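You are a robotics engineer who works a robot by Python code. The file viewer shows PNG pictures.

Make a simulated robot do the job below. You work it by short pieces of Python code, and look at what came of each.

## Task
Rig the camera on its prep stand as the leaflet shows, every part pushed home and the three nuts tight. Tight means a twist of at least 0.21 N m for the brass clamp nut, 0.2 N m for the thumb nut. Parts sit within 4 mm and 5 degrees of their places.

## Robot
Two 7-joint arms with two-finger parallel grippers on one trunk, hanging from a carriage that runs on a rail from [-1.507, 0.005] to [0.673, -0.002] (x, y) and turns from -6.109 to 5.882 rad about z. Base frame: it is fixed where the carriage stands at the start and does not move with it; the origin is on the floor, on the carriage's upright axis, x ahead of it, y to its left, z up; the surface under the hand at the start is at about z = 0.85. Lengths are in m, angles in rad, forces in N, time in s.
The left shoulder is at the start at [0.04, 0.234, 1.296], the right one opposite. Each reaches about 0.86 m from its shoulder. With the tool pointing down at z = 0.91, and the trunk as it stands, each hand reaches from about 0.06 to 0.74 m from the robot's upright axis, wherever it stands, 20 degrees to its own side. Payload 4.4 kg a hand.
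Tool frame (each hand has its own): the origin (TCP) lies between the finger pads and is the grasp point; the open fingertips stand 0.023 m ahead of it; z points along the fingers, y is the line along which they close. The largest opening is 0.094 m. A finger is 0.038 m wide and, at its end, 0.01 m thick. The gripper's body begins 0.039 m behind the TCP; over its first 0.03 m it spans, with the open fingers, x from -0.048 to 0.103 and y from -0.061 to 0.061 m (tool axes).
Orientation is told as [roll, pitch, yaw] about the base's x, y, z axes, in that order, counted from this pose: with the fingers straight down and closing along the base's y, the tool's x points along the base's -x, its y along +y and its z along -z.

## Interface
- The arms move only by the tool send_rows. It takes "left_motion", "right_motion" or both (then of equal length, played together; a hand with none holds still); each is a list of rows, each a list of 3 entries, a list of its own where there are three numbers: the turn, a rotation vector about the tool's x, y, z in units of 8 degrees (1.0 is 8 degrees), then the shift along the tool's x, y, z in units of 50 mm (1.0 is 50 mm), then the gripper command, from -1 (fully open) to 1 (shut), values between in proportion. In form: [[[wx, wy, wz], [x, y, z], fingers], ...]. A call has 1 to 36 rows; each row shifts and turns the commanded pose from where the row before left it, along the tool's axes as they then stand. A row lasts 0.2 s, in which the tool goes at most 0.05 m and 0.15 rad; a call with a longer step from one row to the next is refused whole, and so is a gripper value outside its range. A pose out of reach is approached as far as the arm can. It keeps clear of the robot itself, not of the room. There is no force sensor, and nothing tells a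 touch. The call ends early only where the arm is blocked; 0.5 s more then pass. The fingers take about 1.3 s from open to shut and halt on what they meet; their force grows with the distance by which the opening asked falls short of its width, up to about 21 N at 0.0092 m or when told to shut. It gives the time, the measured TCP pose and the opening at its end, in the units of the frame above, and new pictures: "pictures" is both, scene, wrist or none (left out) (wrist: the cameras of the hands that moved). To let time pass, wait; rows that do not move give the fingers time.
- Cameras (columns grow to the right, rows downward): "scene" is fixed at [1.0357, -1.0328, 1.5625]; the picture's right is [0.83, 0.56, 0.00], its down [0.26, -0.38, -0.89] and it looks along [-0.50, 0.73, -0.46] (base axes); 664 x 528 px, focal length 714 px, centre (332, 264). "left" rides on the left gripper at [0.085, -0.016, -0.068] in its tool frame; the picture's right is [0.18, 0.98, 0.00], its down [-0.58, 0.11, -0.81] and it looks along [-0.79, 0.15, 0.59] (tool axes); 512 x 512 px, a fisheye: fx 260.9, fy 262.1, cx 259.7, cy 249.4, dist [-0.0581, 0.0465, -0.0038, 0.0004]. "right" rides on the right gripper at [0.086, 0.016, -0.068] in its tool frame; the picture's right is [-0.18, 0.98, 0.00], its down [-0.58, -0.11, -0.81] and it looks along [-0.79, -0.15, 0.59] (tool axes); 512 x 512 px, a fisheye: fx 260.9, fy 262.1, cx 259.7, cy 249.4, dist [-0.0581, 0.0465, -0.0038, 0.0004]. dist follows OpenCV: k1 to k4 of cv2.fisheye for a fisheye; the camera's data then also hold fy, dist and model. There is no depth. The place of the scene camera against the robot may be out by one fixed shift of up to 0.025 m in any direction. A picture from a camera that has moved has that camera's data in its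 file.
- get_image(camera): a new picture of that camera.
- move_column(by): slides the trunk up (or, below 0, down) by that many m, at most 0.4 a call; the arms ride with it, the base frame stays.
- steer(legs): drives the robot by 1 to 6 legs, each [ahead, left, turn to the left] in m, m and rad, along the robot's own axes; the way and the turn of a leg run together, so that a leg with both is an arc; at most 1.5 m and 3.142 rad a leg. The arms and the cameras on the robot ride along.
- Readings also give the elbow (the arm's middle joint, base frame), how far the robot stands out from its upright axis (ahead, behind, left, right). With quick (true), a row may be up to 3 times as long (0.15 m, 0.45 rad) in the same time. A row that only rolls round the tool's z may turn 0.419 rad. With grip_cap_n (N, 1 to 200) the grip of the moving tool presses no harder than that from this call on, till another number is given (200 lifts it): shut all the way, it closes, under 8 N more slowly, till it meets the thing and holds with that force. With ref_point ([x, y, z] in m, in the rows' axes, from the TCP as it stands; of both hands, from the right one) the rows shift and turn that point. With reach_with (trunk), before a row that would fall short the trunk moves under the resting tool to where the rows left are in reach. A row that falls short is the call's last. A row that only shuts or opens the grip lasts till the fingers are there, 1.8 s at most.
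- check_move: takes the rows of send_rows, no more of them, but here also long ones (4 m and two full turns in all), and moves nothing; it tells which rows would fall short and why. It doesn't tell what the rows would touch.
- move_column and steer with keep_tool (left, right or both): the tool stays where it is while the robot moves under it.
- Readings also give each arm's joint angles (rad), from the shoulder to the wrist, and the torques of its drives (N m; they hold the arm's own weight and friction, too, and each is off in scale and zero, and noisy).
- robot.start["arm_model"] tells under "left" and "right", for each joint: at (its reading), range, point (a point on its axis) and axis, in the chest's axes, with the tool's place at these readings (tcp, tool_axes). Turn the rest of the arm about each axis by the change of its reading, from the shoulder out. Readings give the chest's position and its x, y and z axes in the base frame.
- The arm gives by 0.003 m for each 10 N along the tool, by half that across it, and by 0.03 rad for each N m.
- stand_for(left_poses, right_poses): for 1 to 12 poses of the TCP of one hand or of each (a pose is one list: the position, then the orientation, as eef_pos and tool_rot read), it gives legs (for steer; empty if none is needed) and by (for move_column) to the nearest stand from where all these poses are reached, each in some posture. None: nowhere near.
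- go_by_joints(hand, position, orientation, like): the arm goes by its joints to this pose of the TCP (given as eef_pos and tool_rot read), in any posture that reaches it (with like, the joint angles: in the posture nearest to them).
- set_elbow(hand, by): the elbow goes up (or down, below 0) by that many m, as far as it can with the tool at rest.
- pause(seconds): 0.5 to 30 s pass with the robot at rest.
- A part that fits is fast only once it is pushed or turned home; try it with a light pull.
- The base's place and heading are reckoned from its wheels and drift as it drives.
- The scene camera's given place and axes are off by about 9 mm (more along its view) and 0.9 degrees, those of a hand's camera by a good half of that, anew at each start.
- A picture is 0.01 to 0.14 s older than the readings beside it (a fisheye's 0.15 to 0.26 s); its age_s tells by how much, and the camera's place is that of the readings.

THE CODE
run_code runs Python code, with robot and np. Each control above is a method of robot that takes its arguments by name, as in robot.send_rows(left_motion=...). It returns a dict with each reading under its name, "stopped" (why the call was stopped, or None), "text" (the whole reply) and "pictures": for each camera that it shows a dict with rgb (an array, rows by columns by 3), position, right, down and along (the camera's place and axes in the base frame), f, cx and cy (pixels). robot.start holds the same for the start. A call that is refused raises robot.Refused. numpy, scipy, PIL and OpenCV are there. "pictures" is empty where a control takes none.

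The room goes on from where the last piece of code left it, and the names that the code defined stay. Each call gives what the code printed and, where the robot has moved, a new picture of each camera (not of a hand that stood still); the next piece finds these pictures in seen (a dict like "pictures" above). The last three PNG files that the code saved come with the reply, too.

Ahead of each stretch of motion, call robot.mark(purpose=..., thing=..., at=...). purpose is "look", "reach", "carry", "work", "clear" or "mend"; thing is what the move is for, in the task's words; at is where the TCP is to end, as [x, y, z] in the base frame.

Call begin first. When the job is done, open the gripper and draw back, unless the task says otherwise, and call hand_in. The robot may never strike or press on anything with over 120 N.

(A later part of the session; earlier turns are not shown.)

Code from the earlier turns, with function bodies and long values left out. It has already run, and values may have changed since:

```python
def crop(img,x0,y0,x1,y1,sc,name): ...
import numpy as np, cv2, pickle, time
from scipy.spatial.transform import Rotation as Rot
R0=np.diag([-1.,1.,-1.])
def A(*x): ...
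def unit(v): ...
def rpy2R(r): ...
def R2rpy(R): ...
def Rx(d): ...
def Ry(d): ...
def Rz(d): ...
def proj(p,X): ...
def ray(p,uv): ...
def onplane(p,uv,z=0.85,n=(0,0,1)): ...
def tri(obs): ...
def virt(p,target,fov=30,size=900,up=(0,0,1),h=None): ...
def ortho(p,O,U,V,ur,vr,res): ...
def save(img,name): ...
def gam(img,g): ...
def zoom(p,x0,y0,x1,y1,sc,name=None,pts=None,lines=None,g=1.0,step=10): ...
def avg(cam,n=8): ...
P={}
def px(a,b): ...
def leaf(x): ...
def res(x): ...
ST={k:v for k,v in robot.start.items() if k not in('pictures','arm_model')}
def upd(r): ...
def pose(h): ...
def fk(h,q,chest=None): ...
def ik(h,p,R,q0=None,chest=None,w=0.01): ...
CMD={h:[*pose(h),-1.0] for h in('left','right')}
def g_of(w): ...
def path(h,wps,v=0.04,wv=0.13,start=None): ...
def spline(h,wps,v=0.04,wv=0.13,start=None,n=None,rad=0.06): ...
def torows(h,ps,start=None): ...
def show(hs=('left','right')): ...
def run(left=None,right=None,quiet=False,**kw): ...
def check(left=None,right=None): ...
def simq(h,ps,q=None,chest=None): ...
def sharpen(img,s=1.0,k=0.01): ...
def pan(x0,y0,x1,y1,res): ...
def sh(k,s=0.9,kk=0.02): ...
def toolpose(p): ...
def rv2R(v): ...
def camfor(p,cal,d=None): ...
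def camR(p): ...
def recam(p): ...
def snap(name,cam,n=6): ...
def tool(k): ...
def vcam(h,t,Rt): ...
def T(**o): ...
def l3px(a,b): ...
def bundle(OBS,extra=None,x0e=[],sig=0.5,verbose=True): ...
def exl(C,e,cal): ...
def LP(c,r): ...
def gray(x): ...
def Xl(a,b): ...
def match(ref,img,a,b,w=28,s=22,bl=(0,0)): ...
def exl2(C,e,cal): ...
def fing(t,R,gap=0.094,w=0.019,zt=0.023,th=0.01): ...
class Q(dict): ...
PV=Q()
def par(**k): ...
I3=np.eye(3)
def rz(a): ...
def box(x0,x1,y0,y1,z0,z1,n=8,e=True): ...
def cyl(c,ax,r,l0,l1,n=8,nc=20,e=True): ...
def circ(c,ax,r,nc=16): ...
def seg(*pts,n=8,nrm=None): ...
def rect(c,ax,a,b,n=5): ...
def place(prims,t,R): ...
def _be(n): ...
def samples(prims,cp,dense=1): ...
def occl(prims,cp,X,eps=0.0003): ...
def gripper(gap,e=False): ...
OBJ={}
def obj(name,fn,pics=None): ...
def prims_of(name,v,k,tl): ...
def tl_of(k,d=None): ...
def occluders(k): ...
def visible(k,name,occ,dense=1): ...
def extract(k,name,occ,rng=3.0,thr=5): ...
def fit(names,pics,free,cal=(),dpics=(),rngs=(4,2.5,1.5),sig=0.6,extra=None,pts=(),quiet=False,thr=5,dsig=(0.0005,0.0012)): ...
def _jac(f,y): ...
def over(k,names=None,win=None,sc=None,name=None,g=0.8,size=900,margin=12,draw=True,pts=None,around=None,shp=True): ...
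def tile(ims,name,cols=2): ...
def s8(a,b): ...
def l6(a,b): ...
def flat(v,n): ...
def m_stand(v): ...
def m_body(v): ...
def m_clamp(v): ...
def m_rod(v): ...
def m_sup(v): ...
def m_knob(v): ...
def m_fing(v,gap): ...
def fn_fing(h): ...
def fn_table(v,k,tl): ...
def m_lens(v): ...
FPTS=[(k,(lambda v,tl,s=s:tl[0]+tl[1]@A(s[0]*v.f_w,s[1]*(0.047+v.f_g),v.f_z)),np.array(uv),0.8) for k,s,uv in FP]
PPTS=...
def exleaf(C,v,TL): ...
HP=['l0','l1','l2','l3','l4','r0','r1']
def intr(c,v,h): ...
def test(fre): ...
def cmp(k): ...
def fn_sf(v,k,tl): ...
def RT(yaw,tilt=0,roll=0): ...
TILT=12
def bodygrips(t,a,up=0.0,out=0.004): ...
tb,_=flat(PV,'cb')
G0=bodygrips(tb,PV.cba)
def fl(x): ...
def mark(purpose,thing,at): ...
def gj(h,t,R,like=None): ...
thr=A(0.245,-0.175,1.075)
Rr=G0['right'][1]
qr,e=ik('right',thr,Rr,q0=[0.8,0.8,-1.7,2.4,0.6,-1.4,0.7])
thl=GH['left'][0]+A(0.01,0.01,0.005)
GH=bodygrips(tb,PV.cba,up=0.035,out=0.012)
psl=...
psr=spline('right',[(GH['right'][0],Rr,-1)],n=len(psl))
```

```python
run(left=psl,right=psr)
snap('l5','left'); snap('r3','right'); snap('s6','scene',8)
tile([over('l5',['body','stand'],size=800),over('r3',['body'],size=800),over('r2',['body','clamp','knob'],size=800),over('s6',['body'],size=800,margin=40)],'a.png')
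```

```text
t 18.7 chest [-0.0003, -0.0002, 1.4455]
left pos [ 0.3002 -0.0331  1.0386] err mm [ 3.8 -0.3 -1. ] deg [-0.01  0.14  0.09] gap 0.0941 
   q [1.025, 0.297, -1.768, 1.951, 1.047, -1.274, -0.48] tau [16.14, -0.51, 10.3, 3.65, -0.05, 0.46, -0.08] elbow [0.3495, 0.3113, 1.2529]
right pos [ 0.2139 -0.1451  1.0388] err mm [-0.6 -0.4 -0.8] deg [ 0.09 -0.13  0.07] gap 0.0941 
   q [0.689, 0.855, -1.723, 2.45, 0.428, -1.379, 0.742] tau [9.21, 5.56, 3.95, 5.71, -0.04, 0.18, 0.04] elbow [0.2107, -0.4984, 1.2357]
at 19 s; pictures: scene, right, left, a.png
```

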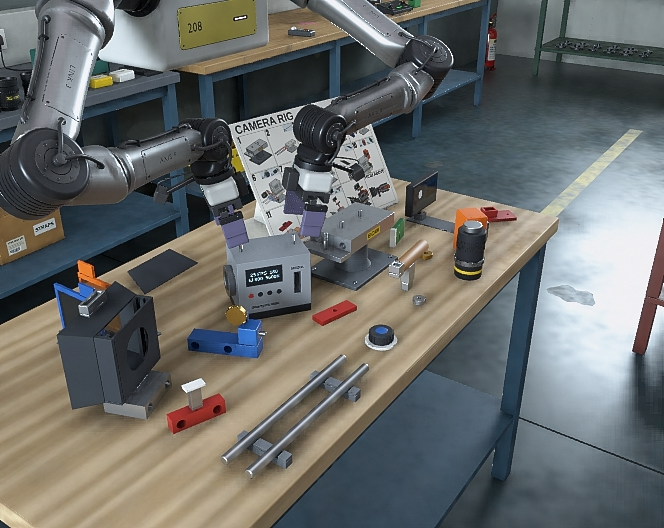

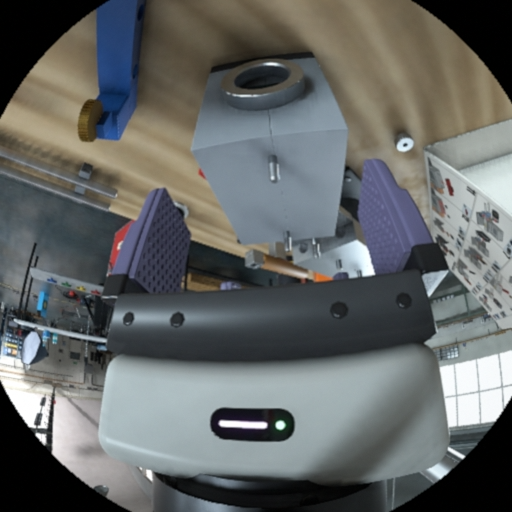

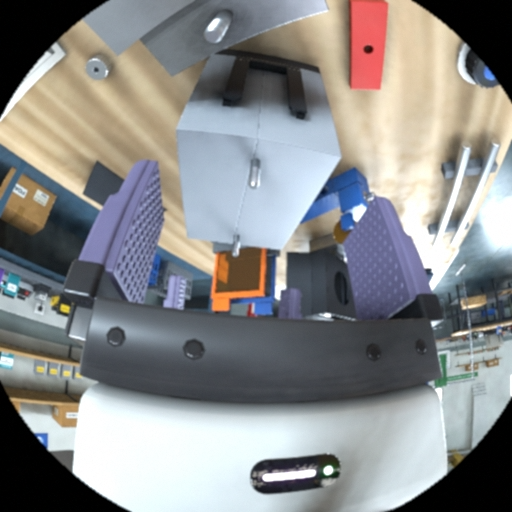

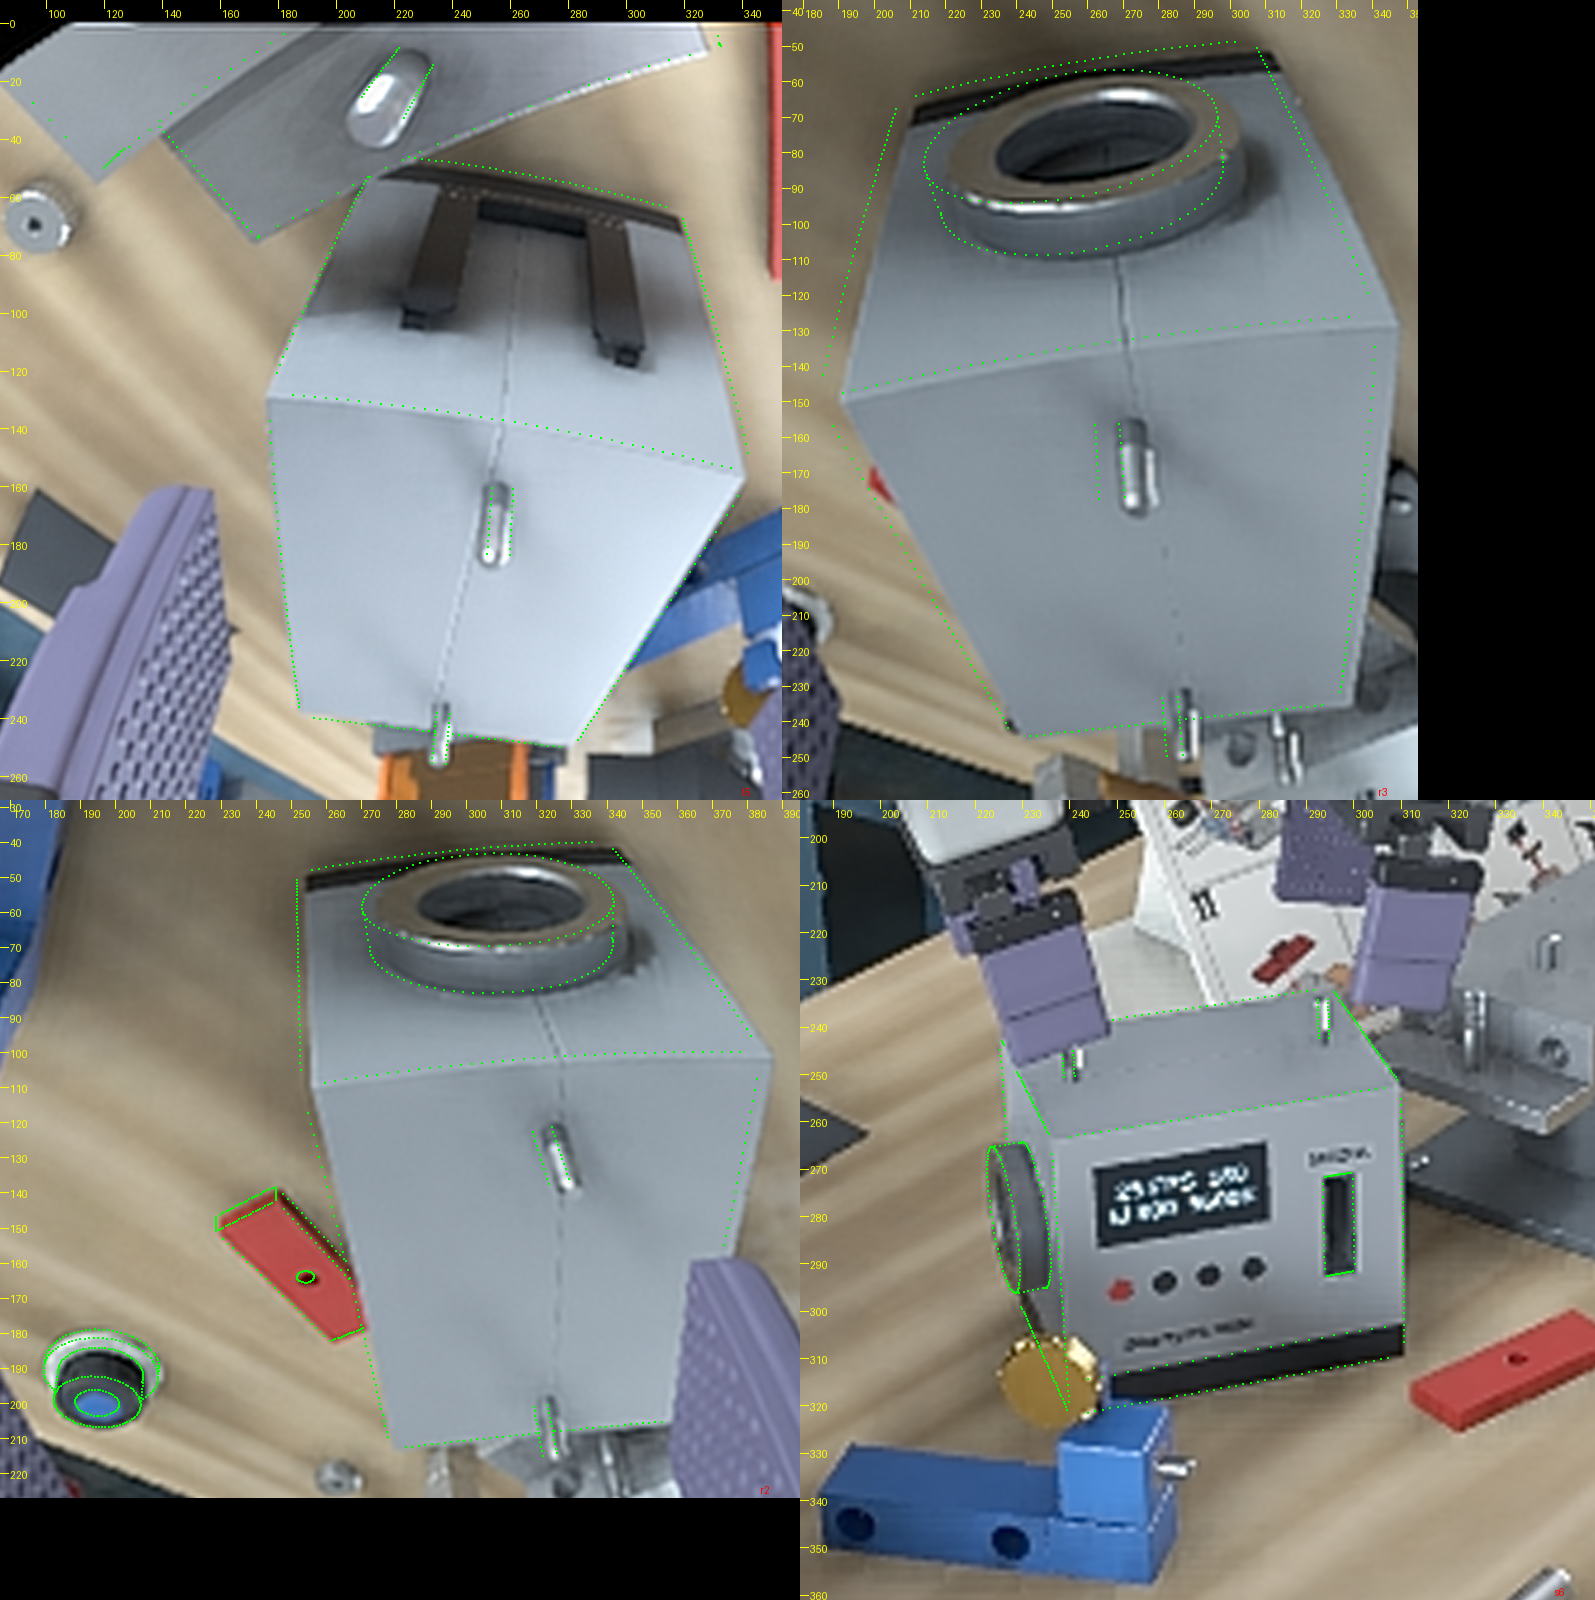

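```python
par(c_sr=(0.003,.00002),s_sr=(0.004,.00002),s_pr=(0.004,.00002),c_br=(0.02,.002),c_sh=(0.021,.002))
def m_body(v):
    return [box(-v.c_w,v.c_w,-v.c_l,v.c_l,0,v.c_h,n=14),seg((v.c_w+1e-4,-v.c_l,v.c_sole),(v.c_w+1e-4,v.c_l,v.c_sole),nrm=A(1,0,0)),cyl((0,-v.c_l,v.c_mz),'-y',v.c_mr,0,v.c_ml,n=2,nc=28),circ((0,-v.c_l-v.c_ml-1e-4,v.c_mz),'-y',v.c_br,nc=24),
      cyl((0,v.c_s1,v.c_h),'z',v.c_sr,0,v.c_sh,n=4,nc=0),cyl((0,v.c_s2,v.c_h),'z',v.c_sr,0,v.c_sh,n=4,nc=0),rect((v.c_w+1e-4,v.c_ky,v.c_kz),'x',v.c_kw,v.c_kh)]
N2=['l5','r2','r3']
fit(['body','stand','clamp','knob'],N2,[],dpics=N2,rngs=(8,5,3),dsig=(0.003,0.006))
HP+=N2
OBJ['stand']['pics']=lambda k:k not in('s0','s3','s4','l3','l4','s5','s6')
t0=time.time()
s=fit(['stand','body','clamp','rodA','rodB','sup','knob','lens','table','sf'],['s0','s1','s3','s4']+HP,['*'],cal=('left','right','scene'),dpics=HP,rngs=(2.5,2),extra=exleaf,pts=FPTS+PPTS,dsig=(0.001,0.004)); print(time.time()-t0)
tile([over('l5',['body','stand'],size=800),over('r3',['body'],size=800)],'a.png')
for k in N2: cmp(k)
```

```text
l5 [ 2.3  1.4  0.9  1.2  4.2 -4.2]; r2 [ 1.5 -1.5 -1.2 -1.4  0.2  4.7]; r3 [ 2.2 -4.2 -0.4 -2.   3.3  7.3]; n {'l5': 223, 'r2': 373, 'r3': 303} rms 0.71
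zT=851.0(0.9) stx=304.8(0.4) sty=49.8(0.4) sta=-5.0(1.9) s_w=50.3(0.1) s_l=170.8(0.5) s_h=112.1(0.3) s_t=35.4(0.4) s_lipl=35.2(0.2) s_liph=86.2(0.4) s_bw=65.5(0.2) s_b0=1.5(0.6) s_b1=169.3(0.9) s_bh=8.3(0.5) s_hz=94.2(0.4) s_hx=29.9(0.2) s_hr=7.4(0.2) s_p1=39.4(0.5) s_p2=109.9(1.0) s_pr=4.0(0.0) s_ph=16.0(3.0) s_sy=-16.7(0.2) s_sh=124.0(4.0) s_sr=4.0(0.0) s_cr=35.0(4.0) cbx=254.5(0.4) cby=-87.7(0.4) cba=-637.6(1.8) c_w=48.1(0.1) c_l=70.2(0.1) c_h=124.4(0.3) c_sole=15.5(0.5) c_mr=29.9(0.2) c_ml=11.7(0.2) c_mz=66.5(0.4) c_s1=-51.5(0.5) c_s2=51.7(0.5) c_sh=21.0(2.0) c_sr=3.0(0.0) c_ky=43.3(0.4) c_kz=66.7(0.6) c_kw=6.2(0.4) c_kh=22.7(0.6) clx=383.5(0.4) cly=-48.8(0.4) cla=1313.8(3.3) cl_l=43.9(0.1) cl_w=15.0(0.1) cl_h=9.3(0.2) cl_r=3.7(0.2) rAx=491.9(0.6) rAy=-332.5(0.6) rAa=-8.2(1.7) rBx=536.6(0.6) rBy=-332.5(0.6) rBa=-7.8(1.8) r_l=147.4(0.3) r_r=6.0(0.0) r_z=25.4(0.3) sux=379.0(0.6) suy=-422.8(0.6) sua=1203.5(5.0) u_l=44.0(0.2) u_w=9.9(0.2) u_h=24.6(0.4) u_hz=12.7(0.4) u_hr=7.3(0.2) u_pw=9.1(0.3) u_pd=4.7(0.5) u_top=67.8(0.6) u_tw=16.2(0.2) u_td=7.6(0.3) u_tt=4.1(0.8) knx=503.7(0.5) kny=-77.4(0.4) kna=-0.0(10.0) k_R=29.1(0.1) k_H=5.3(0.3) k_r=21.7(0.1) k_h=22.3(0.3) k_b=11.0(0.2) f_w=18.8(0.2) f_z=21.6(0.8) f_g=1.2(0.2) tbx=236.2(0.7) tby=-14.4(14.1) tba=-7.4(1.3) t_w=347.7(0.6) t_l=667.0(14.1) lex=525.0(0.5) ley=247.5(0.7) lea=0.0(10.0) l_r=28.7(0.2) l_h=102.8(0.5) l_mr=20.1(0.2) l_H=115.3(0.5) l_y0=14.0(4.0) l_y1=21.0(4.0) L0=207.9(1.0) L1=497.5(1.3) L2=78920.7(139.1) L3=30102.1(125.2) L4=80.9(0.3) L5=87.7(0.4) L6=860.7(1.1) Pnut10=497.6(0.6) Pnut11=78.7(0.6) Pnut12=864.1(1.2) Phsock0=451.0(0.5) Phsock1=65.1(0.6) Phsock2=931.6(1.1) Pbrass0=416.9(0.8) Pbrass1=261.1(1.2) Pbrass2=864.4(1.7) Pflag10=18.7(1.3) Pflag11=-42.3(1.0) Pflag12=852.1(1.4) Pflag20=-43.0(1.4) Pflag21=-62.2(1.0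) Pflag22=877.4(1.4) Pflag30=24.0(1.3) Pflag31=-201.2(1.1) Pflag32=851.5(1.4) c_br=19.3(0.2)
left [ -3.2  -2.2   4.7 -10.    2.5  -2.6] +- [0.4 0.3 0.8 1.8 1.9 1.5]
right [ 1.4 -2.9 -6.1  0.7 -1.2 -3. ] +- [0.5 0.4 0.9 2.1 2.1 1.8]
scene [-1.6 10.2 16.6 -3.5  3.8 -2. ] +- [1.7 1.2 1.4 0.7 1.  0.9]
l0 [ 1.4  1.7 -0.5  0.2 -2.4 -0.5]; l1 [ 1.4  0.7 -0.4 -0.9 -2.   0.4]; l2 [ 1.1  1.3  0.5 -4.1 -4.6  1. ]; l3 [ 0.5  1.  -0.9  4.4 -5.4 10.7]; l4 [-2.3 -0.6  4.   1.3  2.7 -3.6]; r0 [-0.2 -0.2  0.2 -2.1 -1.2 -1.4]; r1 [-0.2  0.3  0.  -2.6  0.5 -0. ]; l5 [ 0.7  1.8  1.   0.9 -0.2 -2.9]; r2 [ 0.9 -0.2 -1.   1.2 -0.1 -0.1]; r3 [ 1.4 -2.  -0.  -1.3  3.9  0.8]; n {'s0': 18, 's1': 900, 's3': 8, 's4': 9, 'l0': 391, 'l1': 413, 'l2': 543, 'l3': 0, 'l4': 7, 'r0': 432, 'r1': 464, 'l5': 341, 'r2': 479, 'r3': 363} rms 0.52
84.87885403633118
l5 cmd ([-3.6, 0.1, 1.0], [1.9, -2.6, -0.6]) fk ([0.4, -0.8, -1.1], [2.4, -2.2, -0.5]) eef ([0.2, -0.2, 0.0], [1.8, -0.1, 1.0]) d [ 0.7  1.8  1.   0.9 -0.2 -2.9]
r2 cmd ([0.4, -0.7, -0.9], [-0.8, 2.5, 1.3]) fk ([-0.3, -1.5, -1.8], [-1.0, -0.7, 2.5]) eef ([-0.5, -0.6, -1.0], [-0.2, 0.8, -0.4]) d [ 0.9 -0.2 -1.   1.2 -0.1 -0.1]
r3 cmd ([-0.1, -0.8, 0.5], [-1.3, 2.0, -0.7]) fk ([-0.7, -1.4, -1.6], [-2.8, -0.2, -0.4]) eef ([-0.6, -1.2, -0.2], [0.2, -0.3, 0.5]) d [ 1.4 -2.  -0.  -1.3  3.9  0.8]
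at 19 s; pictures: a.png
```

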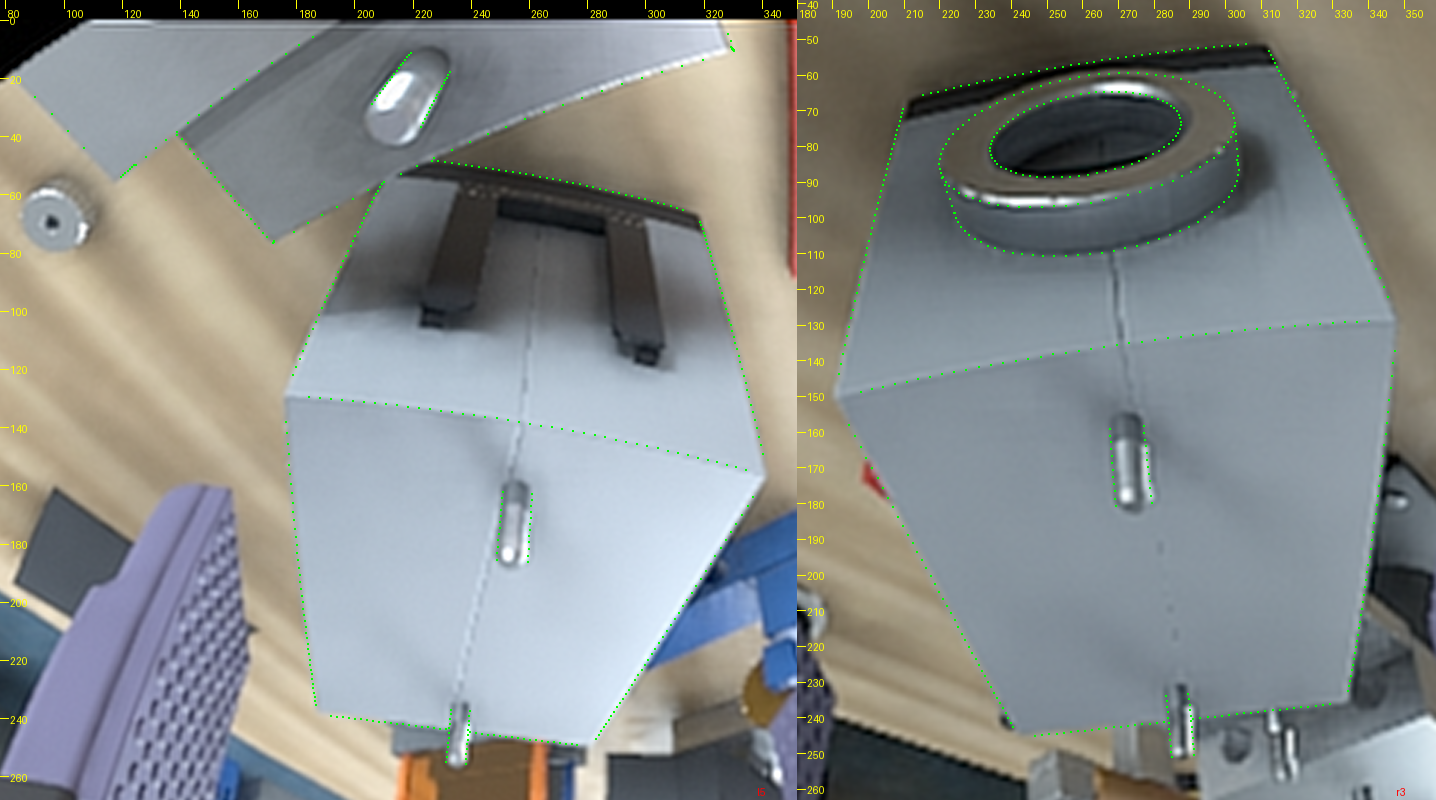

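```python
def sync(*ks):
    for k in ks:
        h=P[k]['cam']; t,R=tool(k); CMD[h]=[t,R,CMD[h][2]]
def hold(h,g=None,n=1,start=None):
    s=start or CMD[h]; return [(s[0],s[1],s[2] if g is None else g)]*n
sync('l5','r3')
tb,_=flat(PV,'cb'); G0=bodygrips(tb,PV.cba,up=-0.0015)
ps={h:spline(h,[(*G0[h],g_of(0.024))],n=6) for h in G0}
run(**ps)
tau0={h:np.array(ST[h+'_joint torques']) for h in G0}
snap('l6','left',3); snap('r4','right',3)
fit(['body'],['l6','r4'],[],dpics=['l6','r4'],rngs=(6,3,2),dsig=(0.003,0.006))
for k,sy in(('l6',PV.c_s2),('r4',PV.c_s1)):
    t,R=tool(k); print(k,'stud foot in tool',R.T@(tb+rz(PV.cba)@A(0,sy,PV.c_h)-t))
```

```text
t 20.4 chest [-0.0003, -0.0005, 1.4454]
left pos [ 0.2867 -0.0415  1.0043] err mm [-3.8 -2.4  1. ] deg [-0.01  0.14  0.4 ] gap 0.0239 
   q [0.963, 0.265, -1.805, 1.888, 0.983, -1.236, -0.478] tau [14.38, -1.2, 9.93, 3.54, -0.06, 0.4, 0.0] elbow [0.3405, 0.3033, 1.2288]
right pos [ 0.2168 -0.1353  1.0038] err mm [-1.8  0.8  0.5] deg [ 0.06 -0.26 -0.05] gap 0.0237 
   q [0.656, 0.81, -1.747, 2.346, 0.38, -1.316, 0.749] tau [9.35, 4.91, 3.83, 5.44, -0.02, 0.04, 0.02] elbow [0.2074, -0.4868, 1.2223]

l6 [ 0.4 -0.8 -1.1  1.7  0.7 -1.5]; r4 [ 0.4 -1.1 -0.2  0.   1.9 -0.3]; n {'l6': 80, 'r4': 140} rms 0.47
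l6 stud foot in tool [0.0017 0.0006 0.028 ]
r4 stud foot in tool [-0.0034 -0.0009  0.0303]
at 20 s; pictures: scene, right, left
```

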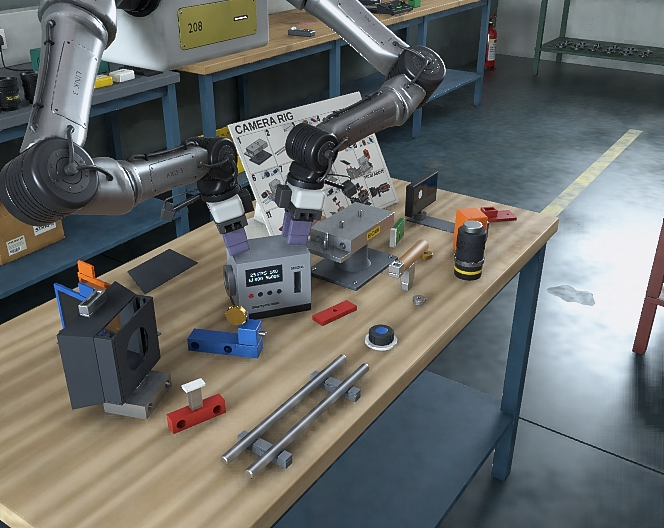

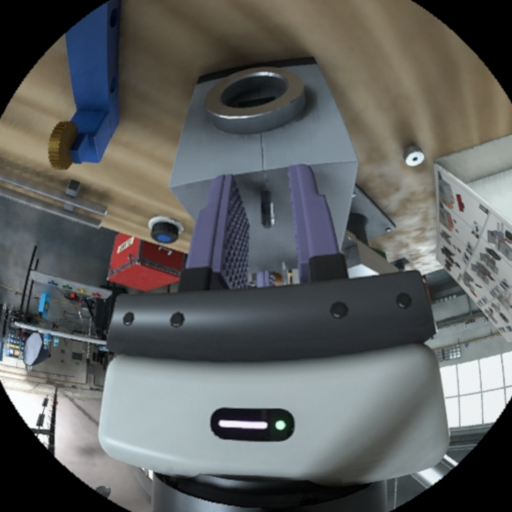

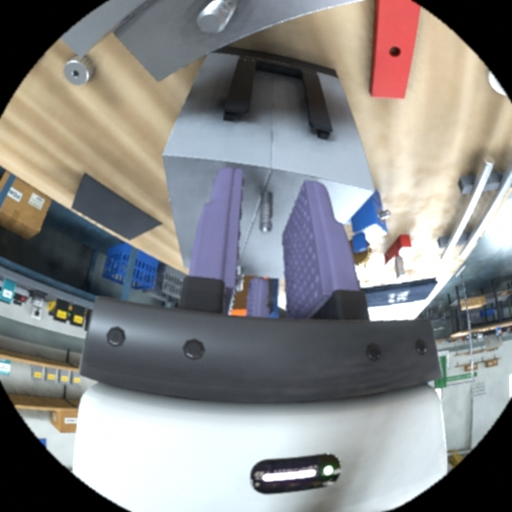

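```python
# restore the true commanded poses (they persist between calls)
for h,k in(('left','l5'),('right','r3')):
    tc,Rc=P[k]['cmd'][:2]; ts,Rs=tool(k); tt,Rt,g=CMD[h]
    CMD[h]=[tc+Rc@Rs.T@(tt-ts),Rc@Rs.T@Rt,g]
P['l6']['cmd']=list(CMD['left']); P['r4']['cmd']=list(CMD['right']); cmp('l6'); cmp('r4')
def rel(h,dp=(0,0,0),dR=None,g=None,about=None,start=None):
    t,R,g0=start or CMD[h]; dR=I3 if dR is None else dR; c=t if about is None else np.asarray(about,float)
    return (c+dR@(t-c)+np.asarray(dp,float),dR@R,g0 if g is None else g)
def jac(h,st=None):
    st=st or ST; t,R,pts,ax=fk(h,st[h+'_joint angles'],(np.array(st['chest position']),np.array(st['chest axes']).T))
    return np.concatenate([np.cross(ax,t-pts),ax],1).T
def wrench(h,t0,t1=None):
    """force on the tool from the change of the drive torques"""
    t1=np.array(ST[h+'_joint torques']) if t1 is None else t1; J=jac(h); w=1/A(.35,.35,.2,.2,.06,.06,.04)
    M=np.concatenate([J.T*w[:,None],np.diag([0,0,0,2,2,2.])]); b=np.concatenate([-(t1-t0)*w,np.zeros(6)])
    return np.round(np.linalg.lstsq(M,b,rcond=None)[0],2)
a={'left':[rel('left',g=1)],'right':[rel('right',(0,0,-0.0015),g=1)]}
run(left=a['left']*2,right=a['right']*2)
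tau1={h:np.array(ST[h+'_joint torques']) for h in G0}
mark('carry','camera body',bodygrips(A(0.168,-0.08,0.851),0)['left'][0])
run(**{h:path(h,[rel(h,(0,0,0.014))],v=0.005) for h in G0})
for h in G0: print(h,wrench(h,tau0[h]),wrench(h,tau1[h]))
snap('l7','left',3); snap('r5','right',3); snap('s7','scene',4)
tile([over('s7',['body'],size=700,margin=30),over('l7',['body'],size=700)],'a.png')
```

```text
l6 cmd ([-0.6, 0.8, -0.9], [2.5, -4.6, -3.0]) fk ([-1.0, -1.1, -1.7], [2.5, 1.4, 0.9]) eef ([-0.2, 0.1, 0.1], [1.4, 0.3, 1.7]) d [ 0.4 -0.8 -1.1  1.7  0.7 -1.5]
r4 cmd ([0.3, 0.3, -0.6], [-1.3, 2.4, 0.7]) fk ([-0.9, -0.7, -1.7], [0.9, 0.9, -0.2]) eef ([-0.1, -0.1, -0.6], [-0.2, -0.2, 1.4]) d [ 0.4 -1.1 -0.2  0.   1.9 -0.3]
t 21.3 chest [-0.0002, -0.0007, 1.4454]
left pos [ 0.2868 -0.0418  1.0042] err mm [ 0.5 -1.   0.9] deg [-0.09  0.24  0.22] gap 0.0058 
   q [0.963, 0.265, -1.805, 1.888, 0.981, -1.236, -0.478] tau [14.89, -0.94, 10.03, 3.64, 0.04, 0.24, -0.03] elbow [0.3395, 0.305, 1.2287]
right pos [ 0.2167 -0.1358  1.0006] err mm [-0.5 -0.9 -1.8] deg [ 0.06 -0.15  0.04] gap 0.0057 
   q [0.654, 0.81, -1.747, 2.34, 0.379, -1.311, 0.747] tau [8.31, 5.06, 3.52, 6.36, 0.03, 0.25, -0.01] elbow [0.209, -0.483, 1.2191]
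t 22.4 chest [-0.0006, -0.0004, 1.4453]
left pos [ 0.2864 -0.0421  1.0144] err mm [ 0.1 -1.3 -2.9] deg [0.14 0.27 0.3 ] gap 0.0058 
   q [0.979, 0.271, -1.794, 1.918, 0.991, -1.258, -0.463] tau [16.37, -2.87, 12.35, 5.73, 0.25, 1.0, 0.0] elbow [0.3443, 0.3045, 1.2336]
right pos [ 0.216  -0.1354  1.0136] err mm [-1.2 -0.5 -2.8] deg [-0.21  0.06 -0.02] gap 0.0057 
   q [0.667, 0.81, -1.737, 2.372, 0.4, -1.346, 0.752] tau [10.75, 3.66, 5.69, 8.17, -0.63, 0.68, -0.05] elbow [0.2097, -0.4836, 1.2226]
left [ 0.45  0.27 -8.44  0.26 -0.18 -0.  ] [ 0.81  1.24 -7.18  0.31 -0.07 -0.06]
right [ 0.05 -1.08 -7.65 -0.32  0.39 -0.04] [-2.39 -2.29 -6.47  0.04  0.11 -0.02]
at 22 s; pictures: scene, right, left, a.png
```

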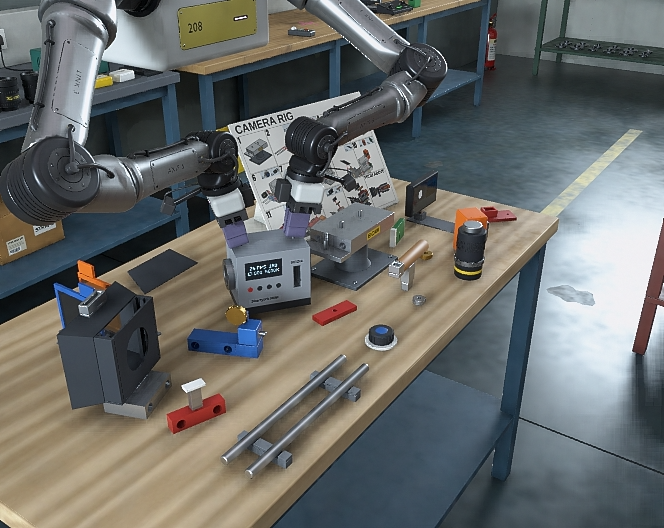

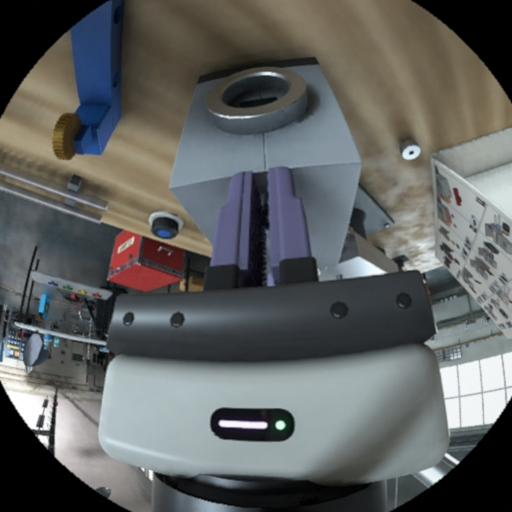

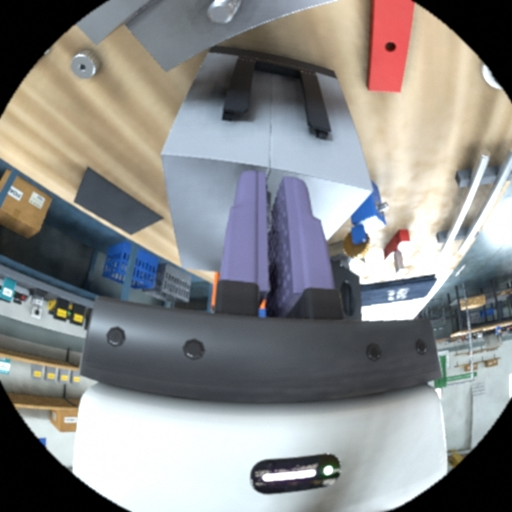

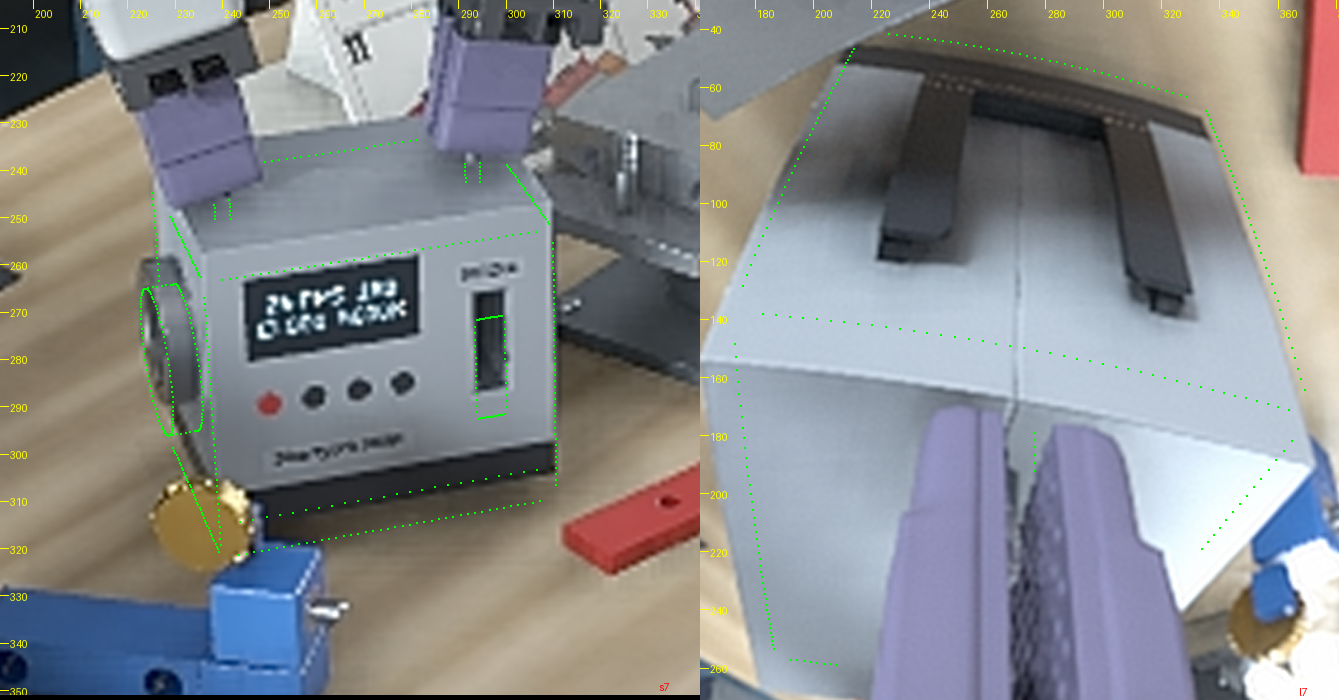

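```python
def rigid(hs,c0,wps,v=0.02,wv=0.08,n=None,rad=0.03):
    """move hands as one body: wps are (point, rotation from the start)"""
    ps=spline(hs[0],[(p,R,0) for p,R in wps],v=v,wv=wv,start=[np.asarray(c0,float),I3,0],n=n,rad=rad)
    return {h:[(p+R@(CMD[h][0]-c0),R@CMD[h][1],CMD[h][2]) for p,R,_ in ps] for h in hs}
c0=A(PV.cbx,PV.cby,0.865); c1=A(0.168,-0.08,0.865); dR=rz(-PV.cba)
ps=rigid(['left','right'],c0,[(c1,dR)],v=0.015,wv=0.07)
for h in ps: ps[h]+=path(h,[rel(h,(0,0,-0.0135),start=ps[h][-1])],v=0.004,start=ps[h][-1])
check(**ps)
run(**ps)
snap('l8','left',3); snap('r6','right',3)
```

```text
every row is in reach
t 25.7 chest [0.0003, -0.0003, 1.4458]
left pos [ 0.1642 -0.0235  1.0059] err mm [-1.5 -0.1  2.1] deg [ 0.24 -0.15 -0.1 ] gap 0.0058 
   q [0.67, 0.314, -1.82, 2.178, 0.504, -1.485, 0.351] tau [9.99, -3.18, 9.68, 7.94, -0.39, 1.15, -0.05] elbow [0.259, 0.3202, 1.1547]
right pos [ 0.1665 -0.1399  1.0035] err mm [0.4 0.2 0.6] deg [-0.09 -0.14 -0.  ] gap 0.0057 
   q [0.754, 0.819, -1.953, 2.393, 0.405, -1.223, 0.23] tau [9.19, 4.17, 4.52, 9.31, -0.13, 0.8, 0.02] elbow [0.2184, -0.4902, 1.234]
at 26 s; pictures: scene, right, left
```

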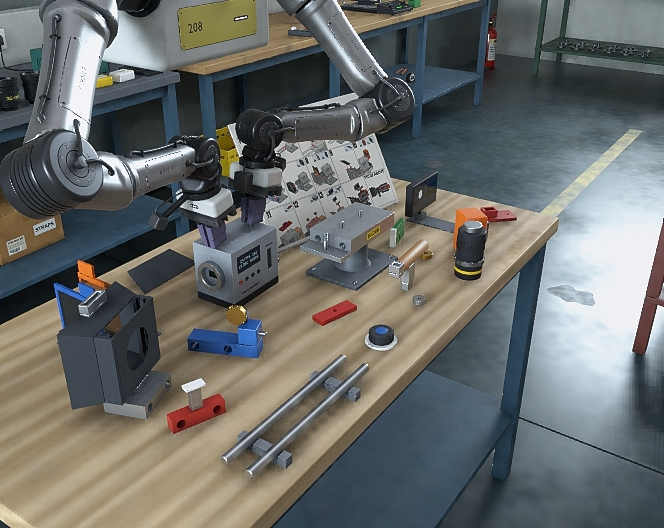

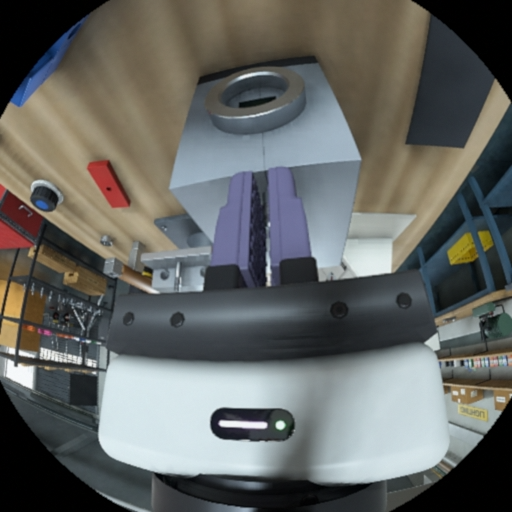

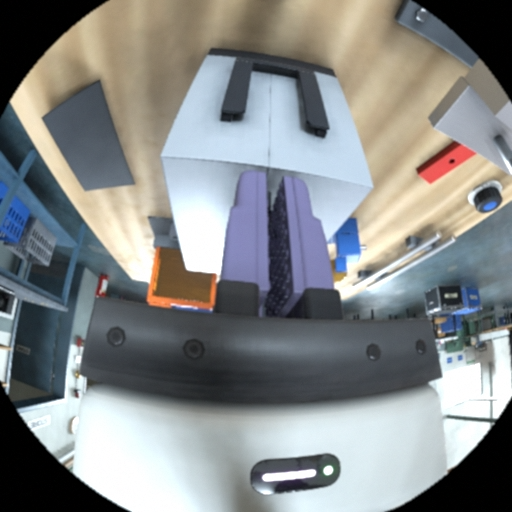

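```python
lib5=r'''
EP={}; MOD={}
def clk(k): return P[k].get('st',robot.start)['clock']
def handpose(h,k,tl):
    if P[k]['cam']==h: return tl
    for kk,p in P.items():
        if p['cam']==h and clk(kk)==clk(k): return tool(kk)
    st=P[k]['st']; return np.array(st[h+'_eef_pos']),rpy2R(st[h+'_tool_rot'])
def ep_local(v,e):
    n=e['pre']; return e['t']+A(v[n+'x'],v[n+'y'],v[n+'z']),rv2R(A(v[n+'rx'],v[n+'ry'],v[n+'rz']))@e['R']
def ep_at(name,k):
    c=[e for e in EP[name] if e['from']<=clk(k)+1e-6]; return c[-1] if c else None
def partpose(name,v,k,tl):
    e=ep_at(name,k)
    if e is None or e['frame']=='gone': return None
    if 'fn' in e: return e['fn'](v)
    t,R=ep_local(v,e)
    if e['frame']!='world': a,B=handpose(e['frame'],k,tl); t,R=a+B@t,B@R
    return t,R
def part(name,mod,fn0=None):
    MOD[name]=mod; EP.setdefault(name,[])
    if fn0: EP[name]=[dict(frame='world',fn=fn0,**{'from':0})]+[e for e in EP[name] if e['from']>0]
    def fn(v,k,tl):
        p=partpose(name,v,k,tl); return place(MOD[name](v),*p) if p else []
    obj(name,fn)
def setpose(name,t=None,R=None,frame='world',sig=(0.004,0.04),since=None,fn=None):
    since=ST['clock'] if since is None else since
    EP[name]=[e for e in EP[name] if e['from']<since-1e-6]
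    e={'from':since,'frame':frame}
    if fn: e['fn']=fn
    elif frame!='gone':
        pre=f'{name}{len(EP[name])}_'; s=np.concatenate([np.broadcast_to(sig[0],3),np.broadcast_to(sig[1],3)])
        par(**{pre+a:(0,b) for a,b in zip(('x','y','z','rx','ry','rz'),s)}); e.update(pre=pre,t=np.array(t,float),R=R)
    EP[name].append(e); return e.get('pre','')+'*'
def cur(name):
    e=EP[name][-1]; return e['fn'](PV) if 'fn' in e else ep_local(PV,e)
def pre(name): return EP[name][-1]['pre']+'*'
def wpose(name,k): return partpose(name,PV,k,tl_of(k))
def deg(R): return np.round(np.degrees(Rot.from_matrix(R).as_rotvec()),2)
def mm(x): return np.round(np.asarray(x)*1000,1)
FLAT=((0.006,0.006,0.0003),(1e-4,1e-4,0.06))
def inv(T): return -T[1].T@T[0],T[1].T
def mul(S,T): return S[0]+S[1]@T[0],S[1]@T[1]
'''
open('lib5.py','w').write(lib5); exec(lib5)
part('body',m_body,lambda v:flat(v,'cb')); part('clamp',m_clamp,lambda v:flat(v,'cl')); part('sup',m_sup,lambda v:flat(v,'su')); part('knob',m_knob,lambda v:flat(v,'kn')); part('lens',m_lens,lambda v:flat(v,'le')); part('stand',m_stand,lambda v:flat(v,'st'))
part('rodA',m_rod,lambda v:(A(v.rAx,v.rAy,v.zT+v.r_z),rz(v.rAa))); part('rodB',m_rod,lambda v:(A(v.rBx,v.rBy,v.zT+v.r_z),rz(v.rBa)))
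setpose('body',frame='gone',since=21)
f_=setpose('body',A(0.166,-0.081,0.852),I3,sig=(0.003,0.02))
snap('s8','scene',8)
fit(['body','stand','clamp','knob'],['s8','l8','r6'],[f_],dpics=['l8','r6'],rngs=(6,3,2),dsig=(0.001,0.004))
print(cur('body')[0],deg(cur('body')[1]),PV.zT)
tile([over('s8',['body'],size=700,margin=20),over('s8',['stand'],size=700,margin=10,draw=False)],'a.png')
```

```text
body2_x=1.6(0.2) body2_y=1.1(0.2) body2_z=-0.7(0.2) body2_rx=-4.2(1.4) body2_ry=-4.8(1.7) body2_rz=19.0(1.6)
l8 [ 2.   0.4 -1.2  0.6 -2.3 -1.3]; r6 [ 1.6  0.7 -0.7 -5.9 -2.1  1.5]; n {'s8': 548, 'l8': 261, 'r6': 372} rms 0.5
[ 0.1676 -0.0799  0.8513] [-0.24 -0.27  1.09] 0.8509596953061139
at 26 s; pictures: a.png
```

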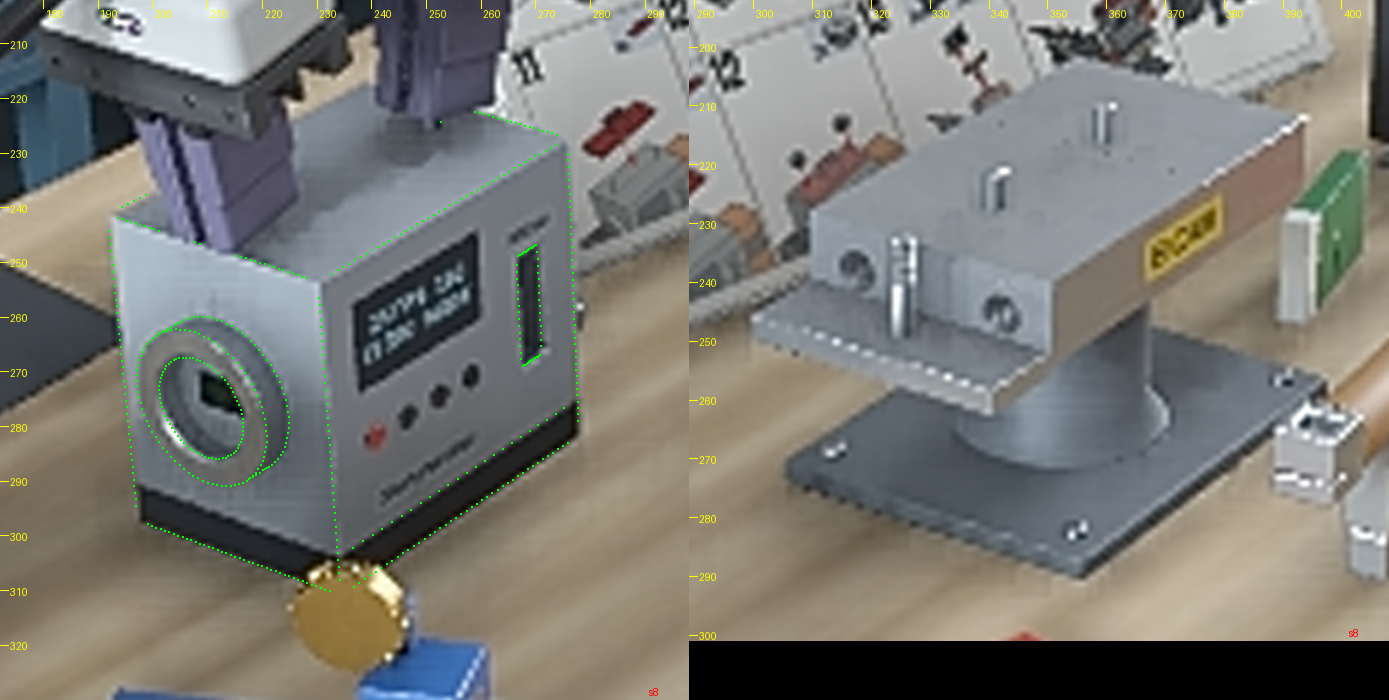

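```python
def cat(h,*segs,start=None):
    """segs: functions start->list of poses"""
    out=[]; s=start or CMD[h]
    for f in segs:
        a=f(s); out+=a; s=a[-1]
    return out
def SP(wps,**k): return lambda s:spline('left',wps,start=list(s),**k)
def LN_(wps,**k): return lambda s:path('left',wps,start=list(s),**k)
def REL(dp=(0,0,0),dR=None,g=None,about=None,**k): return lambda s:path('left',[rel('left',dp,dR,g,about,start=s)],start=list(s),**k)
def GR(g,n=1): return lambda s:[(s[0],s[1],g)]*n
mark('clear','camera body',CMD['left'][0]+A(0,0.02,0.04))
run(left=cat('left',REL((0,0,-0.0015)),GR(g_of(0.034))),right=cat('right',REL((0,0,-0.001)),GR(g_of(0.034))),quiet=True)
tA=A(PV.rAx,PV.rAy,PV.zT+0.024); RRod=RT(90+np.degrees(PV.rAa))
mark('reach','rod',tA+A(0,0,0.008))
pl=cat('left',REL((0,0.012,0.028),v=0.016),SP([(A(0.21,0.05,1.05),RT(-65,10),-1),(A(0.29,0.115,1.03),RT(-15,10),-1)]))
pr=cat('right',REL((0,-0.018,0.026),v=0.016),SP([(A(0.27,-0.2,1.04),RT(90,8)),(A(0.46,-0.31,0.99),RRod),(tA+A(0,0,0.065),RRod)],v=0.042))
print(len(pl),len(pr)); check(left=pl,right=pr)
run(left=pl,right=pr)
snap('l9','left'); snap('r7','right'); snap('s9','scene')
f_=setpose('body',cur('body')[0]*A(1,1,0)+A(0,0,PV.zT),rz(0.019),sig=FLAT,since=ST['clock']-0.01)
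tile([over('l9',['stand'],size=800),over('r7',['rodA','rodB','knob','clamp'],size=800)],'a.png')
```

```text
13 12
every row is in reach
t 29.8 chest [0.0006, -0.0004, 1.446]
left pos [0.2903 0.1146 1.03  ] err mm [ 0.3 -0.4  0. ] deg [0.15 0.35 0.11] gap 0.0943 
   q [0.539, 0.67, -1.372, 2.258, 0.503, -1.609, 1.18] tau [10.07, 4.45, 7.79, 5.16, -0.29, 0.19, -0.04] elbow [0.2085, 0.4442, 1.1807]
right pos [ 0.4925 -0.3345  0.9402] err mm [ 0.6 -2.   0.2] deg [ 0.23 -0.29  0.19] gap 0.0333 
   q [1.101, 0.803, -1.869, 1.401, 1.297, -0.897, -0.82] tau [17.63, 5.81, 6.29, 0.85, -0.06, 0.0, 0.05] elbow [0.2872, -0.4829, 1.3103]
at 30 s; pictures: scene, right, left, a.png
```

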